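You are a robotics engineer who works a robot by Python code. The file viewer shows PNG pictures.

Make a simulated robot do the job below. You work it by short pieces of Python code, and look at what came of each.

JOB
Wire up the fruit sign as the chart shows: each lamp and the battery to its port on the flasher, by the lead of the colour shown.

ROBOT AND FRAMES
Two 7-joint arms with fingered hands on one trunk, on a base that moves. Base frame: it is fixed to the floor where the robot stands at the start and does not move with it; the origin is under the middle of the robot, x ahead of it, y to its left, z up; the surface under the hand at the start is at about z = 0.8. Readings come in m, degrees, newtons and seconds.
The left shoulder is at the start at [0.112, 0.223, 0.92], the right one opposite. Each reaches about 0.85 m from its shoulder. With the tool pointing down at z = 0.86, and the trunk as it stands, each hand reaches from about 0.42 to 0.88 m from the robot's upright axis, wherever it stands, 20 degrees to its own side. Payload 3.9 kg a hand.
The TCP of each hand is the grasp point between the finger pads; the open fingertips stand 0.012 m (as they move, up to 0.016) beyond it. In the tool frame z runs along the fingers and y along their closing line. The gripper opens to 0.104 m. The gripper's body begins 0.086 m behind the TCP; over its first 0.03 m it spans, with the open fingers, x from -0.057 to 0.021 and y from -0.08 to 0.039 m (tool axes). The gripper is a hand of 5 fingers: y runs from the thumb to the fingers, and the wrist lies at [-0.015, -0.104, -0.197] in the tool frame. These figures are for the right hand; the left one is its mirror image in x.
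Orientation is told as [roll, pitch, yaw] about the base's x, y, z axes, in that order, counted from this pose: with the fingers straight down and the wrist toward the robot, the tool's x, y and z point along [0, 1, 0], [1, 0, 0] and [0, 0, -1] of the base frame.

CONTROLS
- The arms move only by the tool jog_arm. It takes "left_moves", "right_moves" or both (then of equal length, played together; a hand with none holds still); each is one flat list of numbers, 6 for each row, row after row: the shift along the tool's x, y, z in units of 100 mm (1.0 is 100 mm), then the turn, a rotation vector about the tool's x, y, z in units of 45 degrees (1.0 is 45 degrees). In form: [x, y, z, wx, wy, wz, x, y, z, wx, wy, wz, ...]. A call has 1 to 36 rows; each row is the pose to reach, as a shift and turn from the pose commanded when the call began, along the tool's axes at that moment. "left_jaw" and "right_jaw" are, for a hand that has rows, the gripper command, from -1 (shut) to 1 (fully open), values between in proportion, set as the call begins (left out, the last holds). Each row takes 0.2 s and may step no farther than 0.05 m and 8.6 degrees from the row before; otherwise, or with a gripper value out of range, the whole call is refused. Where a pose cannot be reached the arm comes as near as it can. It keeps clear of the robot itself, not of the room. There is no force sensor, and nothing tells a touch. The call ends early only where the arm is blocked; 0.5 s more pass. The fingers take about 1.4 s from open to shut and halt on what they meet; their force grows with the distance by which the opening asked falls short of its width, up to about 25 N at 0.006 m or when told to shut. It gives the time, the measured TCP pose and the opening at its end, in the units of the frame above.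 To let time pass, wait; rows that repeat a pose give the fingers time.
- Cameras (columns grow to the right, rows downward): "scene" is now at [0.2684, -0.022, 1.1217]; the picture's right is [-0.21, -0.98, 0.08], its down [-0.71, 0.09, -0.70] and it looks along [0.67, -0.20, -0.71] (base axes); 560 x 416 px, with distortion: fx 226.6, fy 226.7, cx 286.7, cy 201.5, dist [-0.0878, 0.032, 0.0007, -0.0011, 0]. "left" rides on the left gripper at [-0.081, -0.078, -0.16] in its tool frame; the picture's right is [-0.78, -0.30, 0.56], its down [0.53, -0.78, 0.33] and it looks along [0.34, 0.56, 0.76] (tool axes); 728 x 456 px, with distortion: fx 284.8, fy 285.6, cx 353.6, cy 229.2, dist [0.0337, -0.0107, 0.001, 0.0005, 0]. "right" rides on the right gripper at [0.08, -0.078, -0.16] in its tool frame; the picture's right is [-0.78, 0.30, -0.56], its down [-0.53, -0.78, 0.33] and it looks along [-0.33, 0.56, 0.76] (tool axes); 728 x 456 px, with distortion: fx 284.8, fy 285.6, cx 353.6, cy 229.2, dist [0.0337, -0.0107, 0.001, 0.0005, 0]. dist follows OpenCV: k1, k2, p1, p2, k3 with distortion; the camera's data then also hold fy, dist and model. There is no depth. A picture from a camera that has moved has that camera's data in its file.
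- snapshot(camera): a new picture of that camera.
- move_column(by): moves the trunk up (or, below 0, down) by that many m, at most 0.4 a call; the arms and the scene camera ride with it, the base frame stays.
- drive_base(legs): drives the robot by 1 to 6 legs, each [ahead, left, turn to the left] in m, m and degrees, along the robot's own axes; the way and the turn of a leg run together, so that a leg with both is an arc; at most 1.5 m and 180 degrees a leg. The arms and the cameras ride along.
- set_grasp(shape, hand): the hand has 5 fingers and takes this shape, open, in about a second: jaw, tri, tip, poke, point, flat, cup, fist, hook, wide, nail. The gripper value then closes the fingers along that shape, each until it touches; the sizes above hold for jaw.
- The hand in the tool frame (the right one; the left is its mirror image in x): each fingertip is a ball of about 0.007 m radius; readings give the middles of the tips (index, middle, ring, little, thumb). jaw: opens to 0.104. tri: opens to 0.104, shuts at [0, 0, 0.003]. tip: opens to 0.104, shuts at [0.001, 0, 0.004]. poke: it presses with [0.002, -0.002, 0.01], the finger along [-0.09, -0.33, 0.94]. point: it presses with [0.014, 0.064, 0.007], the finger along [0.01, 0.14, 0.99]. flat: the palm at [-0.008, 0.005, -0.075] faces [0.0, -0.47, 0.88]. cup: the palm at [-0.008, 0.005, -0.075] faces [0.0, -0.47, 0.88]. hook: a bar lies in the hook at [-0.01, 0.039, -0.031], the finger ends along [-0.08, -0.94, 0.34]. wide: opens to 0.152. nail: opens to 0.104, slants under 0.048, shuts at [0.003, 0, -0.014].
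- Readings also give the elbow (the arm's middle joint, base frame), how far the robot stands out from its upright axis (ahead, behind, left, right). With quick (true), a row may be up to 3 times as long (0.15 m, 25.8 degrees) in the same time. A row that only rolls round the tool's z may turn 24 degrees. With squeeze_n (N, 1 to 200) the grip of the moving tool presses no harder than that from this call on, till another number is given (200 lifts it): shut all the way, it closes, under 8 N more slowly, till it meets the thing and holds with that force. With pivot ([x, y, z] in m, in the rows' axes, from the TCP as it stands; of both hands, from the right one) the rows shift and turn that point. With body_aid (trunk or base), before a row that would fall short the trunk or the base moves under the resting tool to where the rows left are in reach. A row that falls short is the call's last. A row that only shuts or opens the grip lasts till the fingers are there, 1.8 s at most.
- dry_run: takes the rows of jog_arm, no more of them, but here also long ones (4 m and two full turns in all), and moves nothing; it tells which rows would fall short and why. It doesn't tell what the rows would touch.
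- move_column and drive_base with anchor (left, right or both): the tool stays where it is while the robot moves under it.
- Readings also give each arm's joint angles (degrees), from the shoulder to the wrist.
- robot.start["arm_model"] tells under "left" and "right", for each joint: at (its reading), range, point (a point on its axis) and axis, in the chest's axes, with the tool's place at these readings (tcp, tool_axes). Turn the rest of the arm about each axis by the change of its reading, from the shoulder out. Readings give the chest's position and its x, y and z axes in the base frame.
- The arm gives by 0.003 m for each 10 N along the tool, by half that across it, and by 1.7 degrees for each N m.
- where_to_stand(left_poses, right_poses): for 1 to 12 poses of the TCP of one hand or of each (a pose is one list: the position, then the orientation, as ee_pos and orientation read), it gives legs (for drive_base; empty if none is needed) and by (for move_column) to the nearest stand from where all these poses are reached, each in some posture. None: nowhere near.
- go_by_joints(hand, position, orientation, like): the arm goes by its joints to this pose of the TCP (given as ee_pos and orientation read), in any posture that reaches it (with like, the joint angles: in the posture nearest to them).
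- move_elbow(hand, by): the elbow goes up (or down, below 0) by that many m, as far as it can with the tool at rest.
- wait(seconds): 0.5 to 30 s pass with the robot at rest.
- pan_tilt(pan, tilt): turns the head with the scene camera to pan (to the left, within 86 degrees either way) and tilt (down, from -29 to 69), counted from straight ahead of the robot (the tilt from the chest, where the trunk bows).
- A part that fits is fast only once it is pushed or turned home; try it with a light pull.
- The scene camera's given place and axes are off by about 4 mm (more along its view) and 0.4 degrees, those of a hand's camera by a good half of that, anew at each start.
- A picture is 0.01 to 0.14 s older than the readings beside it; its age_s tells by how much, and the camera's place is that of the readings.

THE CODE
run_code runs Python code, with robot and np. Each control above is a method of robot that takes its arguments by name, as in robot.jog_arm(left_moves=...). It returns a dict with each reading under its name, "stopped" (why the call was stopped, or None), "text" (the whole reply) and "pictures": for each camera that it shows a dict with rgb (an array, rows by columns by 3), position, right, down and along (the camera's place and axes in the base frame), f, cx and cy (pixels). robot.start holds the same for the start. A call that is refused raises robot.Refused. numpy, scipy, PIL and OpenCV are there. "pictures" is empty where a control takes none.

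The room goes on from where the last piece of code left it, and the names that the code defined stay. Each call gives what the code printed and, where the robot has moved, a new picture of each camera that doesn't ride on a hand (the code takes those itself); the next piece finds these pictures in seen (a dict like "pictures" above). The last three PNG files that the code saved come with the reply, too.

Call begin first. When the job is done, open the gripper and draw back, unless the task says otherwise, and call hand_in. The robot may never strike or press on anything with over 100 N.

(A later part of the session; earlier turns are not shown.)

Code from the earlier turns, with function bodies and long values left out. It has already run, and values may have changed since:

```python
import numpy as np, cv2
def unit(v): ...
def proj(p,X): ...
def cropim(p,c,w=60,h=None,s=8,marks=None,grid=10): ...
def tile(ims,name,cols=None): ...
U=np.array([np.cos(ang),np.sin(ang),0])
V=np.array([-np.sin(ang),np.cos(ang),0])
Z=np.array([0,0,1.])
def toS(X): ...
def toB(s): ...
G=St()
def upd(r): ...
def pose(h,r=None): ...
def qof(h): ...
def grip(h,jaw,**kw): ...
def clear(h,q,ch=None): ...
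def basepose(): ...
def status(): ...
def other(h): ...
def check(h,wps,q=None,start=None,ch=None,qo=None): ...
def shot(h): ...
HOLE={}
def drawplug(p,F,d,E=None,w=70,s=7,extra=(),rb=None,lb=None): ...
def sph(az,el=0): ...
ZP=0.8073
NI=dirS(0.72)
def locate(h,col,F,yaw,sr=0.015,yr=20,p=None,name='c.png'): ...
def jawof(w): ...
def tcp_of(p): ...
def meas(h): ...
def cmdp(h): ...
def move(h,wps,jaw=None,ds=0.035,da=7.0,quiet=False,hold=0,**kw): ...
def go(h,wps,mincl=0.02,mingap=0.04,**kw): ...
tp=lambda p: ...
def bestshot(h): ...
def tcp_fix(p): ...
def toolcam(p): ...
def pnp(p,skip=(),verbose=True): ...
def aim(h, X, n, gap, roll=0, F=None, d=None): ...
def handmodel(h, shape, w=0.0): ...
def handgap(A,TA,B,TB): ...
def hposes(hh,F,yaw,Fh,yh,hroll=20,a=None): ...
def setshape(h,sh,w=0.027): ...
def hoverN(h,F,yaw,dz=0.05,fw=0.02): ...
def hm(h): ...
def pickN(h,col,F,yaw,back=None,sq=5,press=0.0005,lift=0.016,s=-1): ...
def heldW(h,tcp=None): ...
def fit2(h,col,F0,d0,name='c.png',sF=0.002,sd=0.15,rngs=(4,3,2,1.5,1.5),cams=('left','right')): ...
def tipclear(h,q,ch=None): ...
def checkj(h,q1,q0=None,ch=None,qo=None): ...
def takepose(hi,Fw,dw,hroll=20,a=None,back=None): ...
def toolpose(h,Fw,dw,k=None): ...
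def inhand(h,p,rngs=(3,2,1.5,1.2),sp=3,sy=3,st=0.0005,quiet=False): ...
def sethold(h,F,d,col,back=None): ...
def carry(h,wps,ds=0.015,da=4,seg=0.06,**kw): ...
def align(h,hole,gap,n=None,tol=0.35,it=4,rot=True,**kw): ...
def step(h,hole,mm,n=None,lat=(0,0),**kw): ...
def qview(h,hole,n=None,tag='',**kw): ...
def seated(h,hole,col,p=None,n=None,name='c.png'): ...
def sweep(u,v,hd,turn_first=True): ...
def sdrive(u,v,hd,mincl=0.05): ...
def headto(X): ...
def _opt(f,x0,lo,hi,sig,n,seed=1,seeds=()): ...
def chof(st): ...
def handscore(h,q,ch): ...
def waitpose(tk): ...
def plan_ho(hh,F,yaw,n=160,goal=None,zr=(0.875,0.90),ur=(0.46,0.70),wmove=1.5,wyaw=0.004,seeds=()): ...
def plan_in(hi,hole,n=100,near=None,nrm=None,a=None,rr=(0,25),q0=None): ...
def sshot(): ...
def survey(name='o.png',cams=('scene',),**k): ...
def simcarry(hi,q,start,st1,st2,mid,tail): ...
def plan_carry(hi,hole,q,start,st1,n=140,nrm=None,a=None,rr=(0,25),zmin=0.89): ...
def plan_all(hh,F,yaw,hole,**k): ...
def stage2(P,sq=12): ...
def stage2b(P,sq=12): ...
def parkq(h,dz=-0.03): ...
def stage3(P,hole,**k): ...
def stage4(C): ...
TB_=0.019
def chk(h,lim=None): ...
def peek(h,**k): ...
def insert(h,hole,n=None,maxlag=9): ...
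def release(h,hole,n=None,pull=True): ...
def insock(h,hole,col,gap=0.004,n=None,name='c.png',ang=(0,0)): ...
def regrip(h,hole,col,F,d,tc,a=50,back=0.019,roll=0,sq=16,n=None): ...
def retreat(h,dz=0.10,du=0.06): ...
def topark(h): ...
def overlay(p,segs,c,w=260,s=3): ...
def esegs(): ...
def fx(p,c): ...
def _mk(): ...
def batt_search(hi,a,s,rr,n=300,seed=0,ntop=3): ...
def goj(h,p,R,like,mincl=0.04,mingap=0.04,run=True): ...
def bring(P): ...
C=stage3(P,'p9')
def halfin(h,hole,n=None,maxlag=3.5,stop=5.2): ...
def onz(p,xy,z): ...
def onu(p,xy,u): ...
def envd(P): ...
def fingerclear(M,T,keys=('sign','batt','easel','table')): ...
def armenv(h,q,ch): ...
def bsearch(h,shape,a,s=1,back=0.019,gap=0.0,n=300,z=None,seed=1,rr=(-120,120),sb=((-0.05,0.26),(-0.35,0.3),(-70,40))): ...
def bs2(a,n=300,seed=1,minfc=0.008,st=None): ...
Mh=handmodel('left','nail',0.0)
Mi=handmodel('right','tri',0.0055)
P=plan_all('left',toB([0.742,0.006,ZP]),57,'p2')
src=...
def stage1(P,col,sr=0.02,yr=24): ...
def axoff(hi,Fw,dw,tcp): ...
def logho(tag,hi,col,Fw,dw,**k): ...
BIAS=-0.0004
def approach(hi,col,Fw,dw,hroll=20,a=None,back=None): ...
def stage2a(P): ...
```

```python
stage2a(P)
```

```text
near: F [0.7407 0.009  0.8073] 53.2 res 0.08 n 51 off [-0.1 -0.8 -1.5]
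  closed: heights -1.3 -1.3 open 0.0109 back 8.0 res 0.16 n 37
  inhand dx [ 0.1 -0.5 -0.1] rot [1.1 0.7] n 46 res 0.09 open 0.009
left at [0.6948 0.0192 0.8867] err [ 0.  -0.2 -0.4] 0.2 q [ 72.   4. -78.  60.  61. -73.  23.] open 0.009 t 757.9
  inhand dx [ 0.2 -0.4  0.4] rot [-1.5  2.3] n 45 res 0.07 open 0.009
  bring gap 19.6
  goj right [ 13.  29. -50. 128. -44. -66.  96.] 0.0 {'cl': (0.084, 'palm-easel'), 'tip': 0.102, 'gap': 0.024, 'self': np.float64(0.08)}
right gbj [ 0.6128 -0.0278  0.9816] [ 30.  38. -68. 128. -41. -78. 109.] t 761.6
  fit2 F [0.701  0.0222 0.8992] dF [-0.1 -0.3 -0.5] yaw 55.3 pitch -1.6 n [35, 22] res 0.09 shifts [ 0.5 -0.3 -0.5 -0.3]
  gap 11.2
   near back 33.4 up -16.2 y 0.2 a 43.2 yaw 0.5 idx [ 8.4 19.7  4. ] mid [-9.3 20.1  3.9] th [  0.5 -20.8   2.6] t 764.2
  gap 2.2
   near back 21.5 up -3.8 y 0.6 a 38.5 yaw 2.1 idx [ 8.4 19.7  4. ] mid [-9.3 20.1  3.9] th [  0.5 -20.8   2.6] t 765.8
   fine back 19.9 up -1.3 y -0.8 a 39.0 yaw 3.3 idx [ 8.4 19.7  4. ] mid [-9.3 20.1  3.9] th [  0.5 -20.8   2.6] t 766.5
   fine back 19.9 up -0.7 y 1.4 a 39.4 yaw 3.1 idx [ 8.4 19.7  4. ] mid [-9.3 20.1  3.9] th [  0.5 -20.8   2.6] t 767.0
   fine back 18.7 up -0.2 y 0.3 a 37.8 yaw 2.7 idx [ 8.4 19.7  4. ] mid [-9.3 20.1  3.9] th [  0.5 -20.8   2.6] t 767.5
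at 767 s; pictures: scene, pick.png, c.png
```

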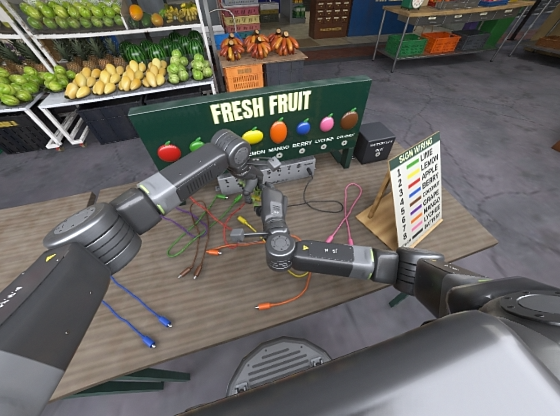

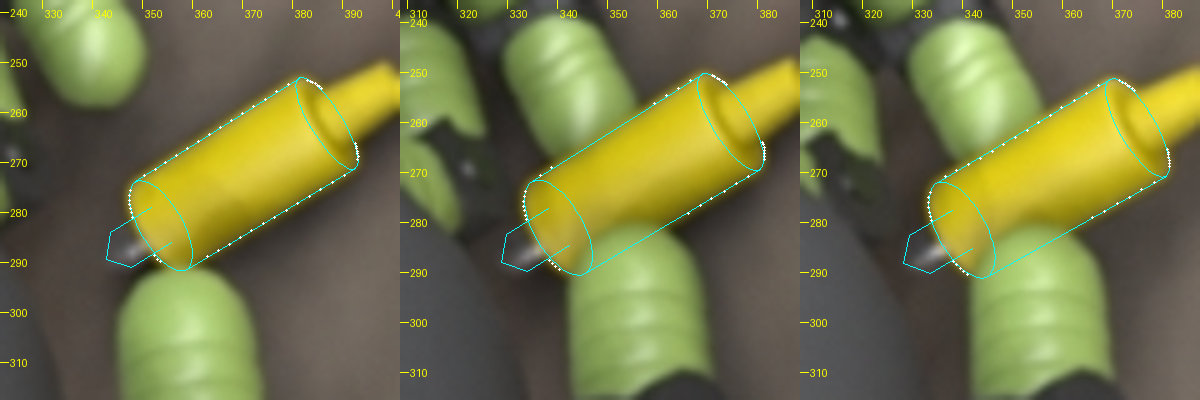

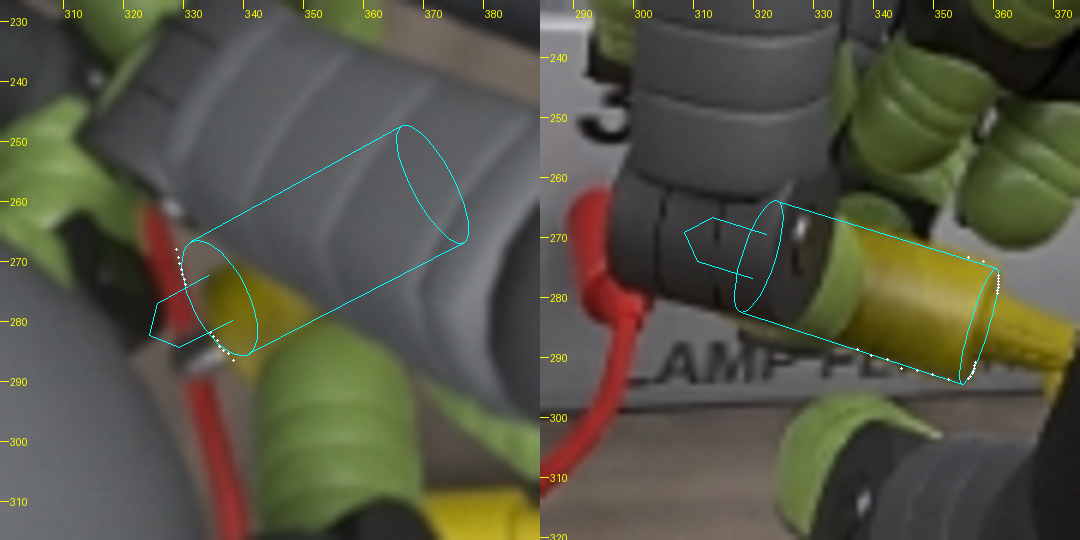

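```python
Fl,dl=heldW('left'); print(toS(Fl),np.degrees(np.arctan2(dl@V,dl@U)),np.degrees(np.arcsin(dl[2])), toS(P['Fw']))
F1=toB([0.701,0.0222,0.8992]); d1=sph(np.radians(55.3),np.radians(-1.6))
for nm,(F_,d_) in dict(held=(Fl,dl),fit1=(F1,d1),last=(P['Fw'],P['dw'])).items():
    for tn,tc in dict(pose=pose('right'),meas=meas('right'),cam=tcp_of(shot('right'))).items():
        o=axoff('right',F_,d_,tc); print(nm,tn,np.round(np.array(o)*[1000,1000,1000,1,1],1))
print(G.held['left'])
```

```text
[0.7011 0.0222 0.8995] 54.81674564463563 -2.2701198523087207 [0.7046 0.0202 0.8994]
held pose [19.2  4.  -1.9 39.9 -0.7]
held meas [19.   3.5 -1.3 39.9 -0.8]
held cam [18.8  2.9 -0.7 39.9 -0.8]
fit1 pose [19.2  3.6 -2.1 39.1 -0.7]
fit1 meas [18.9  3.  -1.5 39.1 -0.7]
fit1 cam [18.7  2.5 -0.9 39.  -0.8]
last pose [19.6  0.8 -0.  37.8  2.8]
last meas [19.4  0.2  0.6 37.8  2.7]
last cam [19.2 -0.3  1.2 37.8  2.7]
{'F': array([ 0.005 , -0.001 , -0.0149]), 'd': array([ 1.    ,  0.0095, -0.0024]), 'back': 0.00803591784552102, 'col': 'yellow', 'a': 0, 's': -1, 'op': 0.0109, 'x': array([ 0.0002, -0.0004,  0.0004, -0.0254,  0.041 ]), 'Fc': array([ 0.0052, -0.001 , -0.0142]), 'dc': array([0.9985, 0.0505, 0.023 ])}
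at 767 s; pictures: none, as the robot has not moved
```

```python
src='''
import io,contextlib
def logho(tag,hi,col,Fw,dw,cams=None,**k):
    cams=cams or ('left','right')
    with contextlib.redirect_stdout(io.StringIO()): Fw,dw=fit2(other(hi),col,Fw,dw,name=None,cams=cams,**k)
    tc=tcp_fix(G.ps[cams.index(hi)]); o=axoff(hi,Fw,dw,tc); T=np.array(G.r[hi+'_fingertips'])*1000
    print('  ',tag,'back %.1f up %.1f y %.1f a %.1f yaw %.1f'%(o[0]*1000,o[1]*1000,o[2]*1000,o[3],o[4]),'idx',T[0].round(1),'mid',T[1].round(1),'th',T[4].round(1),'t',G.r['clock'])
    return Fw,dw,tc,o
BIAS=0.0
def centre(hi,col,Fw,dw,hroll,a=None,back=None):
    sg=1 if hi=='right' else -1; E=[]
    for k in range(5):
        F,d,tc,o=logho('fine',hi,col,Fw,dw,cams=(hi,),sF=0.0004,sd=0.015,rngs=(2.5,2,1.5,1.5))
        if k==4 or (abs(o[1]-BIAS)<0.0006 and abs(o[2])<0.0009 and abs(o[0]-(back or TB_))<0.0012): break
        p,R=takepose(hi,F,d,hroll,a,back); dt=R.T@d; e=p-R@unit(np.array([dt[2],0,-dt[0]])*sg)*BIAS-tc[0]
        move(hi,(cmdp(hi)[0]+e*0.8,None),quiet=True)
    tile(G.fims,'c.png'); return F,d
def approach(hi,col,Fw,dw,hroll=20,a=None,back=None):
    hh=other(hi); i=1 if hi=='right' else 0; EF=[Fw,heldW(hh)[0]]; ED=[dw,heldW(hh)[1]]
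    for k,dist in enumerate((0.03,0.0)):
        tk=takepose(hi,Fw,dw,hroll,a,back); off=cmdp(hi)[0]-(tcp_fix(G.ps[i])[0])
        tgt=(tk[0]-tk[1][:,2]*dist,tk[1]); g=handgap(hm(hh),meas(hh),hm(hi),tgt); print('  gap',g[0])
        if g[0]<-1.5: raise Exception('hands too near %s'%(g,))
        move(hi,(tgt[0]+off,tgt[1]),ds=0.015 if dist else 0.006,da=4,quiet=True); chk(hh)
        if dist:
            F,d,tc,o=logho('near',hi,col,Fw,dw,sF=0.0007,sd=0.03,rngs=(2.5,2,1.5,1.5)); EF.append(F); ED.append(d)
        F,d=heldW(hh); EF.append(F); ED.append(d); Fw=np.mean(EF,0); dw=unit(np.mean(ED,0))
    print('  spread of estimates',(np.abs(np.array(EF)-Fw).max(0)*1000).round(1))
    return centre(hi,col,Fw,dw,hroll,a,back)
'''
open('h19.py','a').write(src); exec(src)
Fw=(Fl+F1)/2; dw=unit(dl+d1)
Fw,dw=centre('right','yellow',Fw,dw,P['hroll'])
grip('right',-1,squeeze_n=6); upd(robot.wait(seconds=0.5))
Fw,dw,tc,o=logho('closed','right','yellow',Fw,dw,cams=('right',),sF=0.001,sd=0.04,rngs=(2.5,2,1.5,1.5)); tile(G.fims,'d.png'); print(G.r['right_opening'])
```

```text
fine back 18.1 up 3.2 y -1.2 a 39.1 yaw 0.2 idx [ 8.4 19.7  4. ] mid [-9.3 20.1  3.9] th [  0.5 -20.8   2.6] t 767.5
   fine back 19.1 up -0.9 y -0.4 a 39.2 yaw 0.1 idx [ 8.4 19.7  4. ] mid [-9.3 20.1  3.9] th [  0.5 -20.8   2.6] t 767.9
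   fine back 19.3 up -0.6 y -0.5 a 39.3 yaw -0.1 idx [ 8.4 19.7  4. ] mid [-9.3 20.1  3.9] th [  0.5 -20.8   2.6] t 768.3
   fine back 19.6 up 2.0 y -0.5 a 39.1 yaw 0.3 idx [ 8.4 19.7  4. ] mid [-9.3 20.1  3.9] th [  0.5 -20.8   2.6] t 768.8
   fine back 18.7 up -0.5 y 1.1 a 39.0 yaw 0.4 idx [ 8.4 19.7  4. ] mid [-9.3 20.1  3.9] th [  0.5 -20.8   2.6] t 769.4
numpy/_core/fromnumeric.py:3860: RuntimeWarning: Mean of empty slice.
  return _methods._mean(a, axis=axis, dtype=dtype,
numpy/_core/_methods.py:144: RuntimeWarning: invalid value encountered in scalar divide
  ret = ret.dtype.type(ret / rcount)
   closed back 19.7 up 0.0 y 0.9 a 39.0 yaw 0.3 idx [ 7.6 10.9  4.2] mid [-8.3 11.1  4.3] th [  0.4 -12.2   3.4] t 771.5
0.0081
at 771 s; pictures: scene, c.png, d.png
```

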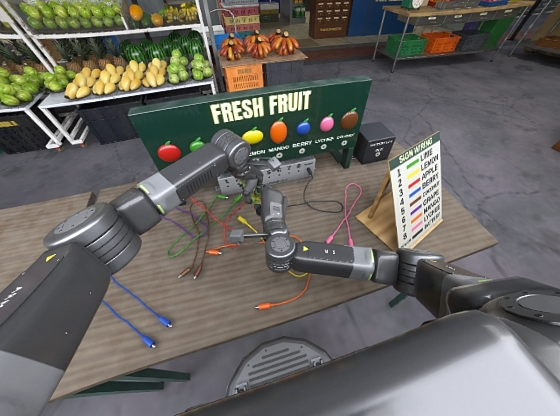

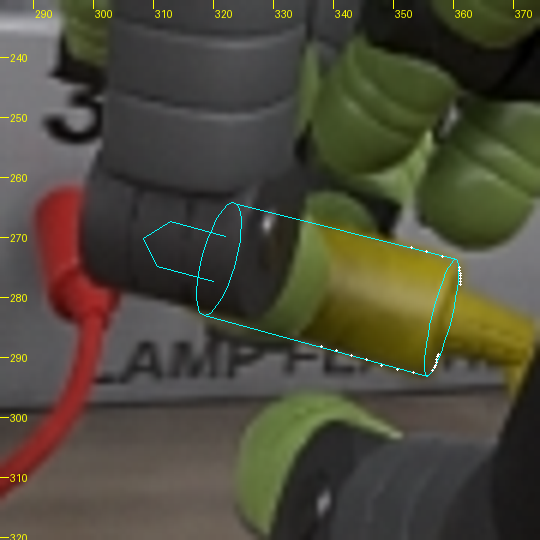

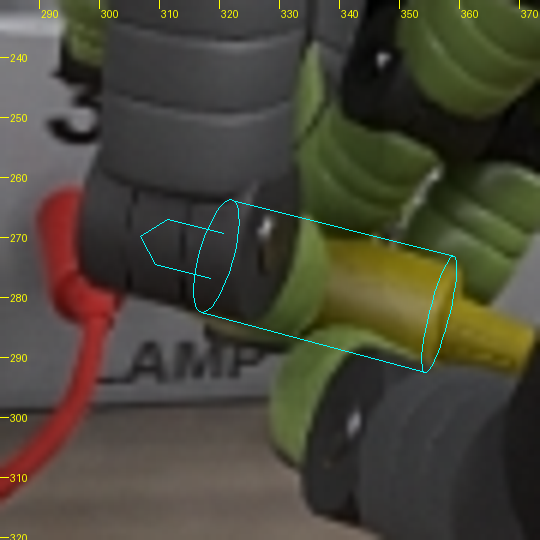

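```python
hh,hi,col='left','right','yellow'
def tips(h):
    T=np.array(G.r[h+'_fingertips'])*1000; return 'idx %s mid %s th %s t %.1f'%(T[0].round(1),T[1].round(1),T[4].round(1),G.r['clock'])
grip(hh,jawof(0.027)); G.held.pop(hh,None); print(tips(hi))
move(hh,(cmdp(hh)[0]+dw*0.035,None),ds=0.012,quiet=True); print(tips(hi))
Fw,dw,tc,o=logho('free',hi,col,Fw,dw,sF=0.002,sd=0.1); ims=list(G.fims)
move(hh,(cmdp(hh)[0]+dw*0.012,None),ds=0.012,quiet=True,squeeze_n=200); upd(robot.wait(seconds=3))
Fw,dw,tc,o=logho('3 s',hi,col,Fw,dw,sF=0.002,sd=0.1); tile(ims+G.fims,'c.png',cols=4)
```

```text
idx [7.8 9.6 4.1] mid [-7.5 10.6  3.9] th [  0.4 -12.2   3.4] t 773.0
idx [7.8 9.6 4.1] mid [-7.5 10.6  3.9] th [  0.4 -12.2   3.4] t 774.4
   free back 19.5 up -1.1 y 0.2 a 40.5 yaw 2.0 idx [7.8 9.6 4.1] mid [-7.5 10.6  3.9] th [  0.4 -12.2   3.4] t 774.4
   3 s back 19.3 up -0.7 y 0.1 a 40.9 yaw 2.3 idx [7.8 9.6 4.1] mid [-9.1  9.9  3.3] th [  0.4 -12.2   3.4] t 778.2
at 778 s; pictures: scene
```

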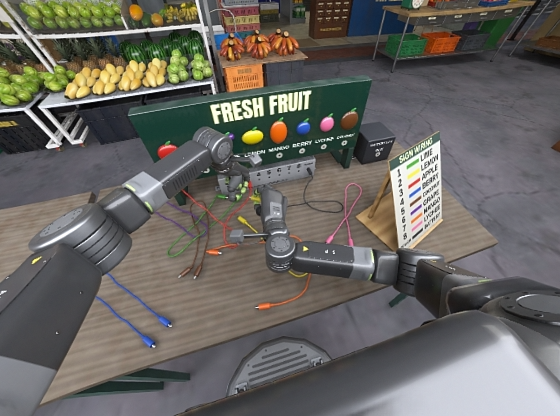

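```python
F,d=toolpose(hi,Fw,dw); sethold(hi,F,d,col); P['dw']=dw
grip(hi,-1,squeeze_n=9); peek(hi)
C=stage3(P,'p2')
stage4(C); print(tips(hi))
```

```text
in tool F [14.1 -0.2 16.7] a 40.9 yaw 2.3 tips(back,dist) [(np.float64(12.6), np.float64(11.6)), (np.float64(25.9), np.float64(12.2)), (np.float64(19.6), np.float64(11.3))] open 0.0076
  inhand dx [-0.3 -0.1 -0.1] rot [-0.4  1.4] n 35 res 0.08 open 0.0086
Traceback (most recent call last):
  File "code123", line 3, in <module>
    C=stage3(P,'p2')
Exception: unsafe {'q': array([ 85.6112,   7.2408, -69.6135,  45.4358,  71.3489, -82.5119,   3.2284]), 'err': np.float64(0.0001), 'mar': 29, 'cl': (-0.002, 'palm-sign'), 'gap': 0.009}
at 779 s; pictures: scene
```

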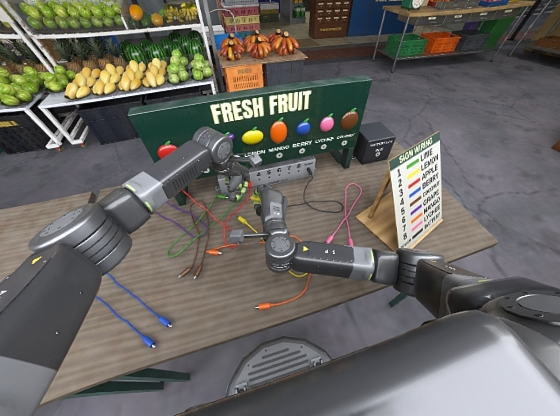

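```python
src='''
def holderaway(hh,dw):
    pc=cmdp(hh)[0]; s=toS(pc); sg=1 if hh=='left' else -1; best=None
    for k1 in (1,0.5,0):
      for dv in (0.08,0.05,0.0):
        for dz in (0.14,0.2):
            e=unit(dw*k1*[1,1,0]+V*sg*(1-k1)); a=pc+e*0.03+Z*0.04; b=pc+e*0.03+V*sg*dv+Z*dz
            a=a-U*max(0,toS(a)[0]-0.72); b=b-U*max(0,toS(b)[0]-0.67); W=[(a,cmdp(hh)[1]),(b,cmdp(hh)[1])]; c=check(hh,W)
            sc=min(c['cl'][0],0.05)+0.2*min(c['gap'],0.02)+0.0005*min(c['mar'],15)-(c['err']>0.003)+0.002*k1+0.01*dv
            if best is None or sc>best[0]: best=(sc,W,c)
    go(hh,best[1],mingap=-0.05,quiet=True); topark(hh)
def stage3(P,hole,**k):
    hh,hi=P['hh'],P['hi']; holderaway(hh,P['dw'])
    peek(hi); return plan_carry(hi,hole,qof(hi),cmdp(hi),basepose(),a=G.held[hi]['a']+1,**k)
def tips(h):
    T=np.array(G.r[h+'_fingertips'])*1000; return 'idx %s mid %s th %s t %.1f'%(T[0].round(1),T[1].round(1),T[4].round(1),G.r['clock'])
'''
open('h19.py','a').write(src); exec(src)
status()
C=stage3(P,'p2')
stage4(C); print(tips(hi))
```

```text
base [ 0.156  0.067 -0.5  ] chest z 1.2195 gap -0.005
  left [0.723  0.0585 0.8858] [ 72.   6. -76.  56.  63. -72.  16.] (0.046, 'flange-sign') open 0.0273
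  right [0.6867 0.0052 0.9018] [ 31.  25. -68. 102. -46. -71. 115.] (0.096, 'elbow-easel') open 0.0086
  goj left [ 67.  80. -35. 131.  75. -74.  95.] 0.0 {'cl': (0.093, 'palm-sign'), 'tip': 0.101, 'gap': 0.121, 'self': np.float64(0.192)}
left gbj [0.5781 0.3331 1.2084] [ 67.  80. -35. 131.  75. -74.  95.] t 784.5
  inhand dx [-1.3  0.2 -0.2] rot [-2.2 -0.3] n 33 res 0.09 open 0.008
carry: stand [-0.004  0.185 32.56 ] roll 0 mid [0.715 0.028 0.914] 44 score 0.85
     right [ 35.  18. -49. 107.  -7. -82. 111.] (0.089, 'elbow-easel')
     right [  4.  67. -12. 103.  15. -59. 126.] (0.139, 'palm-sign')
     right [ 33.  34. -25.  79. -13. -96. 143.] (0.101, 'palm-table')
     right [ 48.  28. -28.  48. -15. -79. 143.] (0.026, 'cam-sign')
  carry check {'q': array([ 34.4605,  20.392 , -50.6588, 104.9954,  -4.3862, -77.4834, 112.5696]), 'err': np.float64(0.0), 'mar': 38, 'cl': (0.091, 'elbow-easel'), 'gap': 0.255}
  inhand dx [-1.   0.2  0. ] rot [-2.4 -0.3] n 35 res 0.07 open 0.007
  inhand dx [-1.   0.1  0.1] rot [-1.8 -0.9] n 35 res 0.04 open 0.007
  t 789.2 [ 34.  21. -51. 105.  -4. -77. 113.]
base [-0.005  0.194 33.4  ] t 798.7
  inhand dx [-1.1 -0.   0.1] rot [-2.8 -1.1] n 34 res 0.07 open 0.0067
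  carry check {'q': array([ 40.4007,  32.459 , -30.962 ,  57.5217, -11.6813, -82.5514, 146.9904]), 'err': np.float64(0.0001), 'mar': 21, 'cl': (0.06, 'cam-sign'), 'gap': 0.473}
  inhand dx [-1.2  0.1  0.1] rot [-2.5 -1.7] n 34 res 0.09 open 0.0067
  inhand dx [-1.3  0.3  0.2] rot [-1.8 -2.2] n 34 res 0.11 open 0.0067
  inhand dx [-1.1  0.2  0. ] rot [-2.8 -2.8] n 34 res 0.07 open 0.0065
  t 805.0 [ 40.  32. -30.  58. -12. -83. 147.]
  pnp ['grape', 'lemon', 'mango', 'p1', 'p2', 'p4', 'p5', 'p6'] shift [-0.2 -0.5 -1. ] rot [-0.    0.06  0.15] res 0.2
  inhand dx [-1.   0.2  0. ] rot [-2.9 -2.8] n 34 res 0.08 open 0.0065
  tip-hole (in,left,up) [-17.61   3.25  -2.39] face gap 27.4 dir [ 1.9 -0.4] lag [ 0.5  2.5 -2.3]
  pnp ['lime', 'grape', 'lemon', 'mango', 'p1', 'p2', 'p4', 'p5'] shift [ 0.3 -0.3 -0.2] rot [-0.02  0.09  0.02] res 0.18
  inhand dx [-1.1  0.2  0.1] rot [-2.4 -3.2] n 34 res 0.09 open 0.0062
  tip-hole (in,left,up) [-8.56 -1.56  0.45] face gap 18.36 dir [-0.   0.5] lag [ 1.2  1.  -2. ]
  pnp ['lime', 'grape', 'lemon', 'mango', 'p1', 'p2', 'p4', 'p5'] shift [ 0.3 -0.3 -0.2] rot [-0.02  0.09  0.02] res 0.18
  inhand dx [-1.1  0.1  0.1] rot [-2.5 -3.1] n 34 res 0.08 open 0.0062
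  tip-hole (in,left,up) [-8.59 -1.59  0.46] face gap 18.39 dir [-0.1  0.4] lag [ 1.2  1.  -2. ]
  pnp ['lime', 'grape', 'lemon', 'mango', 'p1', 'p2', 'p4', 'p5'] shift [ 0.5 -0.  -0.4] rot [-0.    0.07  0.03] res 0.26
  inhand dx [-1.1  0.2  0.1] rot [-2.5 -3.1] n 34 res 0.1 open 0.0062
  tip-hole (in,left,up) [-2.38  0.14 -0.58] face gap 12.18 dir [-0.1  0.4] lag [ 1.5  1.1 -2.5]
  pnp ['lime', 'grape', 'lemon', 'mango', 'p1', 'p2', 'p4', 'p5'] shift [ 0.3 -0.1 -1.1] rot [0.   0.15 0.04] res 0.24
  inhand dx [-1.1  0.2  0.1] rot [-2.6 -3.1] n 34 res 0.09 open 0.0062
  tip-hole (in,left,up) [-2.91  0.72  0.86] face gap 12.7 dir [-0.1  0.4] lag [ 1.3  1.8 -1.6]
  pnp ['lime', 'grape', 'lemon', 'mango', 'p1', 'p2', 'p4', 'p5'] shift [-0.5 -0.  -0.3] rot [0.01 0.1  0.05] res 0.31
  inhand dx [-1.1  0.2  0.1] rot [-2.5 -3.2] n 34 res 0.09 open 0.0062
  tip-hole (in,left,up) [-2.59 -0.84  0.05] face gap 12.39 dir [-0.1  0.4] lag [ 1.4  0.8 -1.7]
  pnp ['lime', 'grape', 'lemon', 'mango', 'p1', 'p2', 'p4', 'p5'] shift [-0.1 -0.7 -0.4] rot [0.08 0.08 0.09] res 0.32
  inhand dx [-1.1  0.2  0. ] rot [-2.7 -3.2] n 34 res 0.07 open 0.0062
  tip-hole (in,left,up) [-3.07 -0.25  0.19] face gap 12.87 dir [-0.1  0.3] lag [ 1.   0.7 -1.5]
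  q [ 44.  30. -30.  52. -13. -81. 148.] (0.044, 'cam-sign')
idx [9.4 8.6 3. ] mid [-9.6  9.6  4.8] th [  0.2 -12.5   3.2] t 808.4
at 808 s; pictures: scene, carry.png, c.png
```

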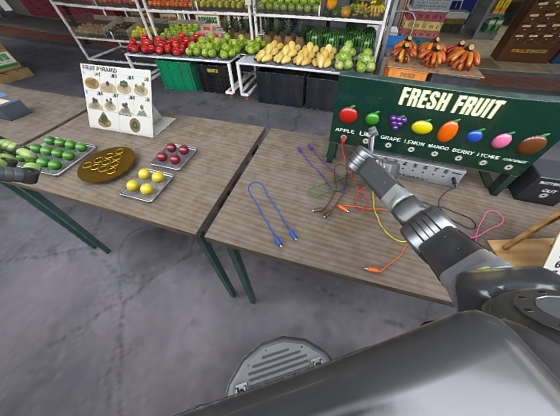

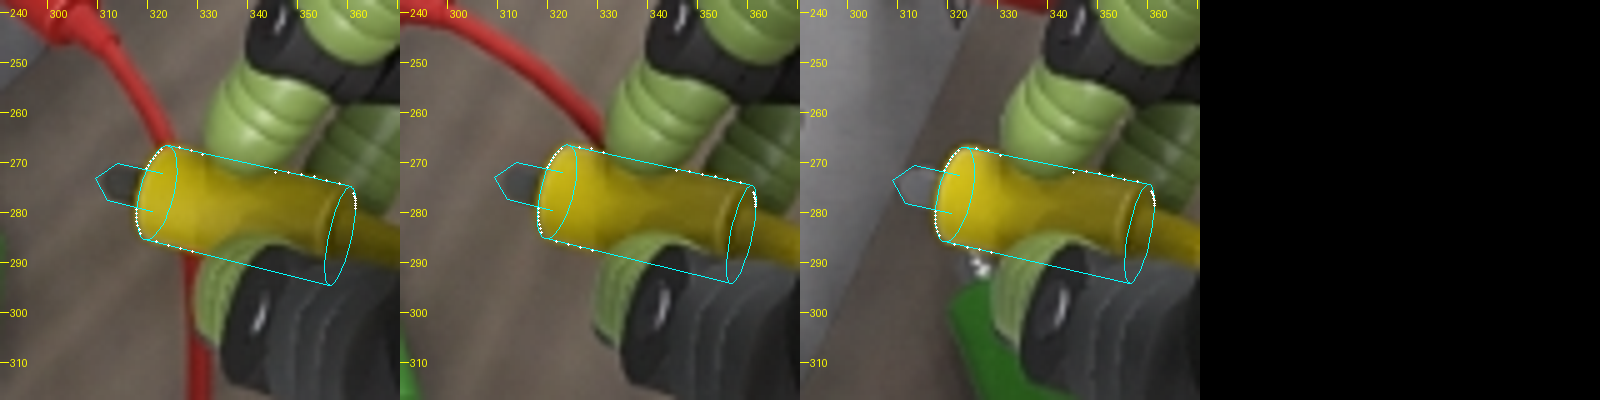

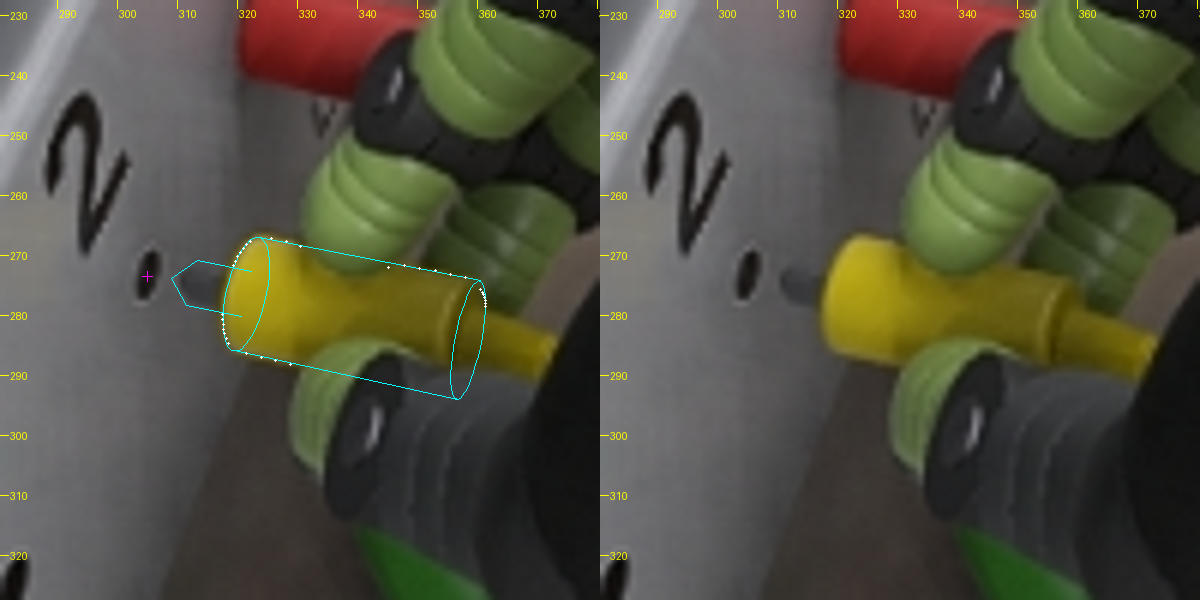

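```python
src='''
def insert(h,hole,n=None,maxlag=9,sq=16):
    G.sims=[]; L=qview(h,hole,n,tag='start'); l0=L['lag'][0]; x0=L['x'][0]; home=0; ok=False; hard=False
    for k in range(28):
        lat=(0,0)
        if L['gap']>10.3: lat=tuple(np.clip(-0.5*L['tip'][1:],-0.7,0.7))
        if not hard and L['gap']<8.0: grip(h,-1,squeeze_n=sq); hard=True
        g=L['gap']; L=step(h,hole,1.5,n,lat); lag=l0-L['lag'][0]
        if L['gap']<1.5 and g-L['gap']<0.45:
            home+=1
            if home>=2 or (L['gap']<0.6 and lag>4): ok=True; break
        if L['gap']>7.6 and lag>4.5: print('  blocked at the mouth'); break
        if lag>maxlag or x0-L['x'][0]>0.0055 or np.abs(L['tip'][1:]).max()>3: print('  too much lag, slip or drift'); break
        if clear(h,qof(h))[0]<0.008: print('  too near',clear(h,qof(h))); break
    G.l0=l0; tile(G.sims[-8:],'c.png',cols=4); print('  home' if ok else '  NOT home'); return ok
'''
open('h19.py','a').write(src); exec(src)
if insert('right','p2'): release('right','p2')
```

```text
start gap 12.9 tip [-0.3  0.3] dir [-0.   0.5] lag [ 1.   0.7 -1.5] slip [-1.1  0.2  0.1] [-2.4 -3.2] holes 7 n 34 open 0.0062
   +1.5 gap 13.0 tip [-0.2  0.3] dir [-0.1  0.2] lag [-0.6  0.7 -1.2] slip [-1.1  0.2  0.1] [-2.7 -3.1] holes 7 n 34 open 0.0062
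   +1.5 gap 11.3 tip [-0.2 -1. ] dir [-0.1  0.3] lag [-0.4  0.6 -2.3] slip [-1.1  0.2  0.1] [-2.6 -3.2] holes 7 n 34 open 0.0062
   +1.5 gap 9.9 tip [0.9 0.8] dir [0.5 1.1] lag [-0.3  1.4 -1.3] slip [-1.4  0.3  0.2] [-1.8 -3.7] holes 7 n 34 open 0.0062
   +1.5 gap 9.9 tip [1.2 1.5] dir [0.8 1. ] lag [-1.   1.6 -0.5] slip [-2.1  0.3  0.2] [-1.9 -4.1] holes 7 n 34 open 0.0062
   +1.5 gap 9.8 tip [1.2 1.3] dir [0.9 1.3] lag [-2.2  1.6 -0.8] slip [-2.3  0.3  0.2] [-1.6 -4.2] holes 7 n 35 open 0.0062
   +1.5 gap 7.9 tip [3.1 0.2] dir [ 4.9 -2.4] lag [-0.7  1.6 -0.7] slip [-3.3  0.1 -0.1] [-5.3 -8.2] holes 6 n 17 open 0.0061
  too much lag, slip or drift
  NOT home
at 812 s; pictures: scene, c.png
```

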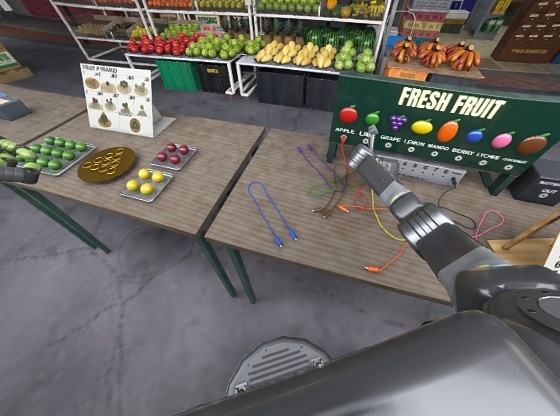

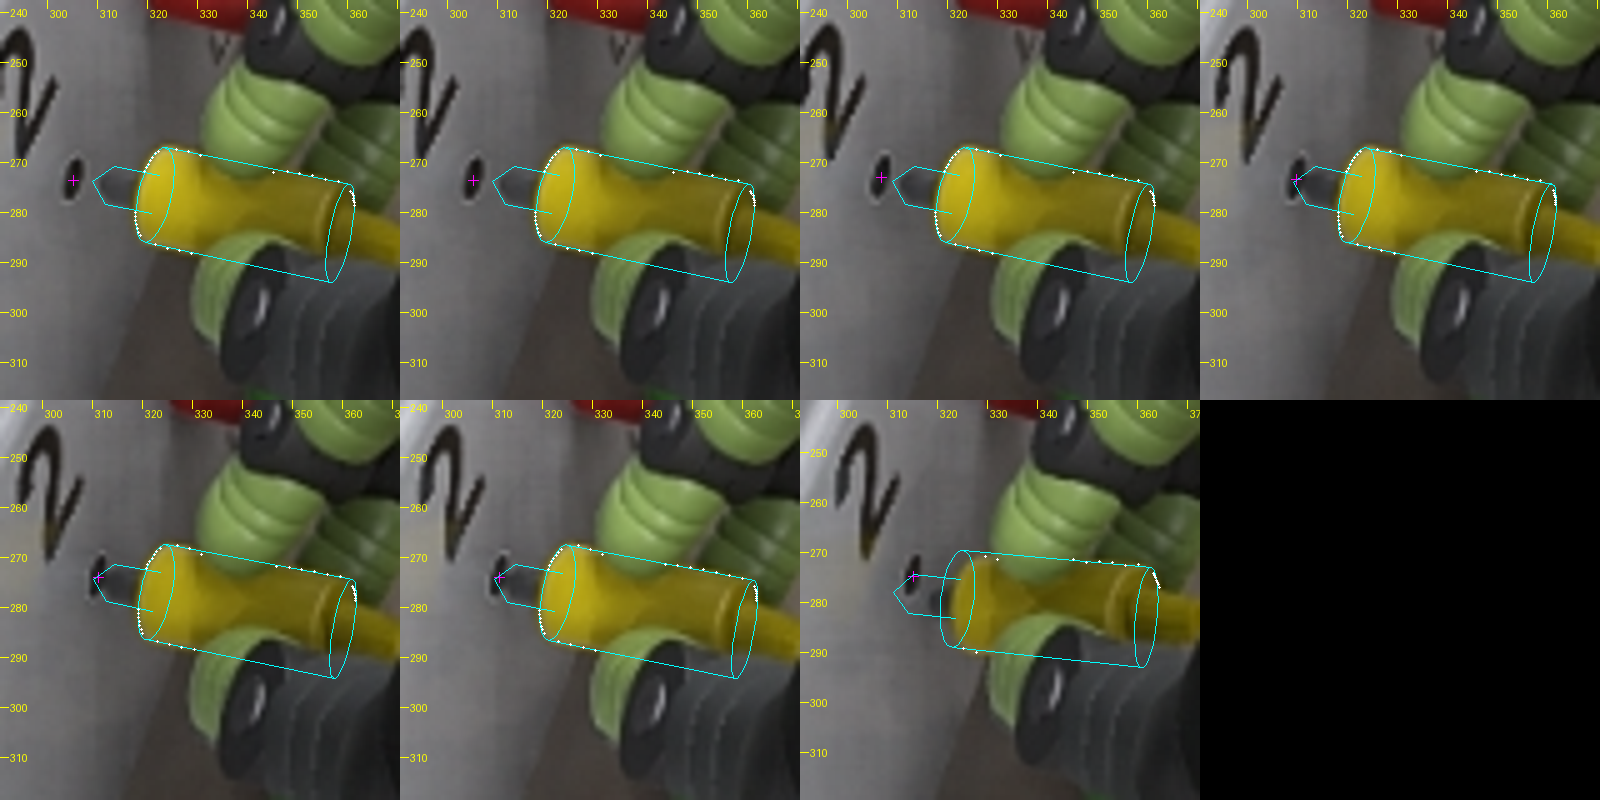

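```python
h='right'; pc,Rc=cmdp(h); move(h,(pc-NI*0.008,Rc),ds=0.003,quiet=True); print(tips(h))
p,used=pnp(bestshot(h))
G.held[h]['x']=np.array([-0.0035,0,0,np.radians(-12),np.radians(-10)])
F,d,E=inhand(h,p,rngs=(4,3,2,1.5,1.2),sp=20,sy=15,st=0.001)
tile([drawplug(toolcam(p),F,d,E,w=80,s=8),cropim(toolcam(p),proj(toolcam(p),F-d*0.007),80,s=8)],'c.png'); print(F,d,np.degrees(np.arctan2(d[2],d[0])))
```

```text
idx [7.8 7.8 3.4] mid [-10.1   9.7   4.5] th [ 1.  -9.5  3.4] t 813.1
  pnp ['lime', 'grape', 'lemon', 'mango', 'p1', 'p2', 'p4', 'p5'] shift [ 0.  -0.3 -0.7] rot [0.01 0.04 0.07] res 0.25
  inhand dx [-3.3  0.2  0.1] rot [-26.7   3.3] n 31 res 0.11 open 0.0064
[0.0057 0.0008 0.0188] [0.3784 0.0919 0.9211] 67.66785026483667
at 813 s; pictures: scene, c.png
```

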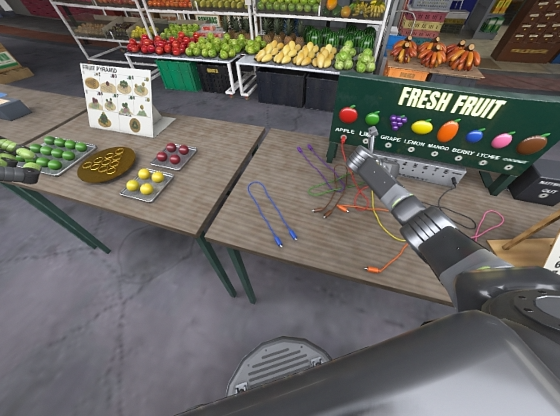

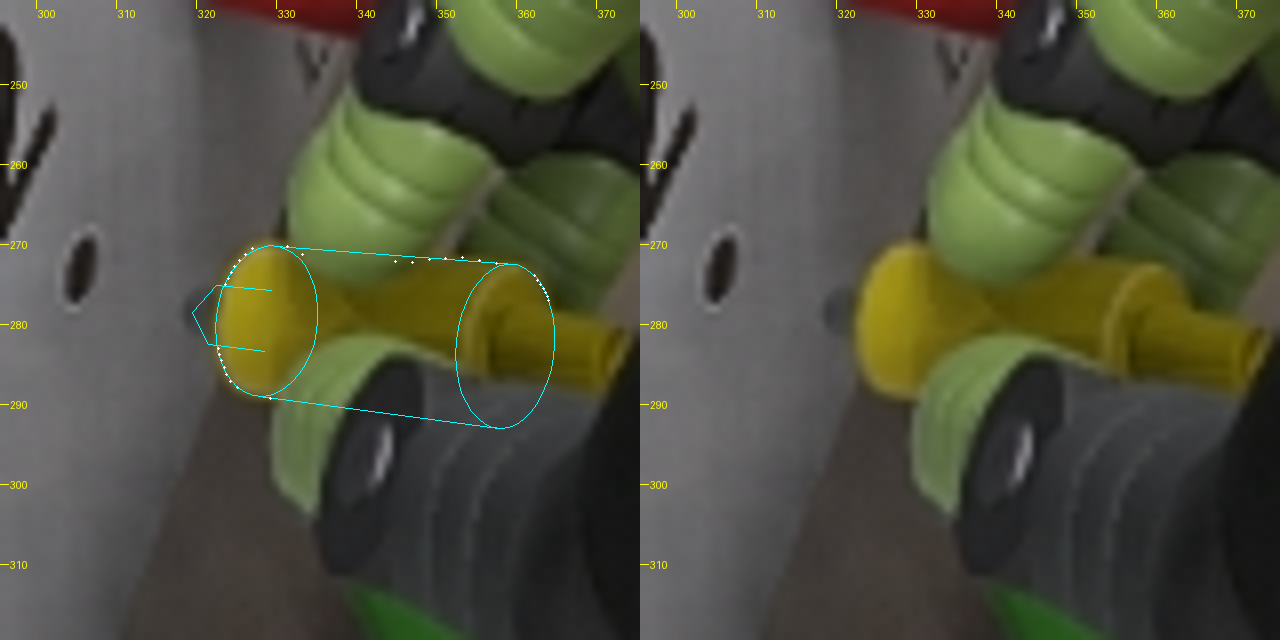

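```python
sethold(h,F,d,'yellow',back=0.0157); im=peek(h)
M=hm('right')
for roll in (-10,0,10,20,35,50):
    W=[aim('right',HOLE['p2']+Z*0.01,NI,0.035,roll),aim('right',HOLE['p2'],NI,0.02,roll),aim('right',HOLE['p2'],NI,0.004,roll)]
    c=check('right',W); print(roll,c['q'].round(0),c['err'],c['mar'],c['cl'],fingerclear(M,W[-1],('table',)))
```

```text
inhand dx [ 0. -0.  0.] rot [0.1 0. ] n 30 res 0.08 open 0.0064
-10 [ 37.  30. -38.  48. -37. -70. 172.] 0.0001 0 (0.036, 'flange-table') (0.0228, 'table')
0 [ 34.  30. -29.  53. -35. -66. 172.] 0.0001 0 (0.044, 'flange-table') (0.0181, 'table')
10 [ 31.  30. -21.  57. -32. -62. 172.] 0.0001 0 (0.047, 'palm-table') (0.0134, 'table')
20 [ 28.  29. -15.  61. -27. -58. 172.] 0.0001 0 (0.043, 'palm-table') (0.0095, 'table')
35 [ 25.  29.  -6.  65. -18. -53. 172.] 0.0001 0 (0.038, 'palm-table') (0.0052, 'table')
50 [ 23.  29.   0.  67.  -6. -47. 171.] 0.0001 0 (0.033, 'palm-table') (0.003, 'table')
at 813 s; pictures: none, as the robot has not moved
```

```python
src='''
def halfin(h,hole,n=None,maxlag=3.5,stop=5.6):
    G.sims=[]; L=qview(h,hole,n,tag='start'); l0=L['lag'][0]; x0=L['x'][0]; G.l0=l0; ok=False
    for k in range(16):
        lat=(0,0)
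        if L['gap']>11.0: lat=tuple(np.clip(-0.4*L['tip'][1:],-0.5,0.5))
        g=L['gap']; L=step(h,hole,1.2 if g>8 else 1.5,n,lat); l0=max(l0,L['lag'][0]) if L['gap']>10.6 else l0
        if L['gap']>10.6: l0=L['lag'][0]
        lag=l0-L['lag'][0]; slip=(x0-L['x'][0])*1000
        if L['gap']<stop: ok=True; break
        if L['gap']>9.0 and lag+slip>2.2: print('  on the rim'); break
        if lag>maxlag+2 or slip>3 or np.abs(L['tip'][1:]).max()>2.5: print('  lag, slip or drift'); ok=L['gap']<7; break
    G.l0=l0; tile(G.sims[-8:],'c.png',cols=4); return ok
'''
open('h19.py','a').write(src); exec(src)
move(h,aim(h,HOLE['p2']+Z*0.004,NI,0.028,3),ds=0.008,da=4); peek(h,sp=5)
align(h,'p2',0.018,it=1); align(h,'p2',0.013,it=3); print(tips(h),qof(h).round(0))
ok=halfin(h,'p2')
```

```text
right at [0.7788 0.0523 0.8507] err [-0.4  2.   0.1] 0.4 q [ 28.  32. -27.  64. -33. -71. 171.] open 0.0057 t 815.2
  inhand dx [ 0.4  0.1 -0.1] rot [-1.5 -0.1] n 28 res 0.04 open 0.0057
  pnp ['lime', 'grape', 'lemon', 'mango', 'p1', 'p2', 'p4', 'p5', 'p6', 'p7', 'p8'] shift [-0.1 -0.4 -1.1] rot [-0.    0.18  0.11] res 0.21
  inhand dx [ 0.4  0.1 -0. ] rot [-1.5 -0.1] n 28 res 0.05 open 0.0057
  tip-hole (in,left,up) [-18.67   1.29   2.44] face gap 28.47 dir [ 0. -2.] lag [-0.8  1.4 -0.7]
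  pnp ['lime', 'grape', 'lemon', 'mango', 'p1', 'p2', 'p4', 'p5', 'p6', 'p7', 'p8'] shift [ 0.5 -0.4 -0.4] rot [-0.02  0.09  0.09] res 0.27
  inhand dx [ 0.4  0.1 -0. ] rot [-1.3 -0.1] n 28 res 0.06 open 0.0057
  tip-hole (in,left,up) [-7.4   0.2   0.55] face gap 17.2 dir [-0.   0.3] lag [-0.1  1.6 -0.2]
  pnp ['lime', 'grape', 'lemon', 'mango', 'p1', 'p2', 'p4', 'p5', 'p6', 'p7', 'p8'] shift [ 0.5 -0.4 -0.4] rot [-0.02  0.09  0.09] res 0.27
  inhand dx [ 0.4  0.1 -0. ] rot [-1.4 -0.2] n 28 res 0.06 open 0.0057
  tip-hole (in,left,up) [-7.39  0.22  0.54] face gap 17.19 dir [0.  0.3] lag [-0.1  1.6 -0.2]
  pnp ['lime', 'grape', 'lemon', 'mango', 'p1', 'p2', 'p4', 'p5', 'p6', 'p7', 'p8'] shift [ 0.8  0.  -0. ] rot [0.01 0.07 0.08] res 0.19
  inhand dx [ 0.4  0.1 -0. ] rot [-1.4 -0.2] n 29 res 0.05 open 0.0057
  tip-hole (in,left,up) [-3.5  -0.11 -0.54] face gap 13.3 dir [-0.1  0.3] lag [-0.4  1.6 -0.8]
  pnp ['lime', 'grape', 'lemon', 'mango', 'p1', 'p2', 'p4', 'p5', 'p6', 'p7', 'p8'] shift [ 0.4 -0.5  0.1] rot [0.   0.05 0.07] res 0.19
  inhand dx [ 0.4  0.1 -0. ] rot [-1.3 -0.2] n 28 res 0.05 open 0.0057
  tip-hole (in,left,up) [-3.    0.26  0.15] face gap 12.8 dir [-0.   0.4] lag [-0.1  1.8 -0.6]
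idx [9.1 7.7 3. ] mid [-10.1   9.7   4.5] th [ 1.  -9.5  3.4] t 817.6 [ 29.  26. -18.  57. -43. -64. 171.]
   start gap 12.8 tip [0.3 0.2] dir [0.  0.5] lag [-0.1  1.8 -0.6] slip [ 0.4  0.1 -0. ] [-1.2 -0.3] holes 10 n 29 open 0.0057
   +1.2 gap 12.0 tip [-0.   0.8] dir [-0.1  0.3] lag [-0.5  1.6  0.2] slip [ 0.4  0.1 -0. ] [-1.3 -0.2] holes 10 n 29 open 0.0057
   +1.2 gap 10.7 tip [-0.1  0.6] dir [-0.3  0.1] lag [-0.4  1.6  0.4] slip [ 0.5  0.1 -0. ] [-1.6 -0.1] holes 10 n 29 open 0.0056
   +1.2 gap 10.1 tip [0.2 0.4] dir [0.5 0.3] lag [-1.   1.5  0.2] slip [ 0.5 -0.   0. ] [-1.4 -0.8] holes 10 n 30 open 0.0056
   +1.2 gap 9.6 tip [0.2 0.4] dir [1.  1.2] lag [-1.8  1.1 -0.2] slip [ 0.5 -0.1  0. ] [-0.5 -1.4] holes 10 n 31 open 0.0056
   +1.2 gap 9.0 tip [0.2 0.4] dir [0.2 0.9] lag [-2.3  1.6 -0.1] slip [ 0.3 -0.   0. ] [-0.8 -0.6] holes 10 n 30 open 0.0058
   +1.2 gap 8.6 tip [0.2 0.5] dir [0.1 0.9] lag [-3.   1.6  0. ] slip [ 0.3 -0.1  0.1] [-0.8 -0.5] holes 10 n 29 open 0.0057
   +1.2 gap 7.9 tip [0.1 0.4] dir [-0.6  0. ] lag [-3.3  1.8  0.4] slip [ 0.1 -0.1  0.1] [-1.5  0.2] holes 10 n 30 open 0.0057
   +1.5 gap 6.9 tip [0.1 0.5] dir [-0.5  0.7] lag [-3.6  1.8  0.2] slip [-0.1 -0.1  0.1] [-0.9  0.1] holes 10 n 29 open 0.0057
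   +1.5 gap 6.7 tip [0.1 0.4] dir [-0.4  0.9] lag [-4.9  1.6  0. ] slip [-0.1 -0.2  0.1] [-0.7 -0. ] holes 10 n 31 open 0.0057
   +1.5 gap 6.0 tip [0.1 0.5] dir [-1.2  0.3] lag [-5.2  1.9  0.5] slip [-0.6 -0.3  0.2] [-1.3  0.8] holes 10 n 31 open 0.0058
   +1.5 gap 5.4 tip [0.  0.6] dir [-1.4  1.1] lag [-5.8  1.7  0.3] slip [-1.  -0.4  0.3] [-0.4  0.9] holes 10 n 30 open 0.0059
at 823 s; pictures: scene, c.png
```

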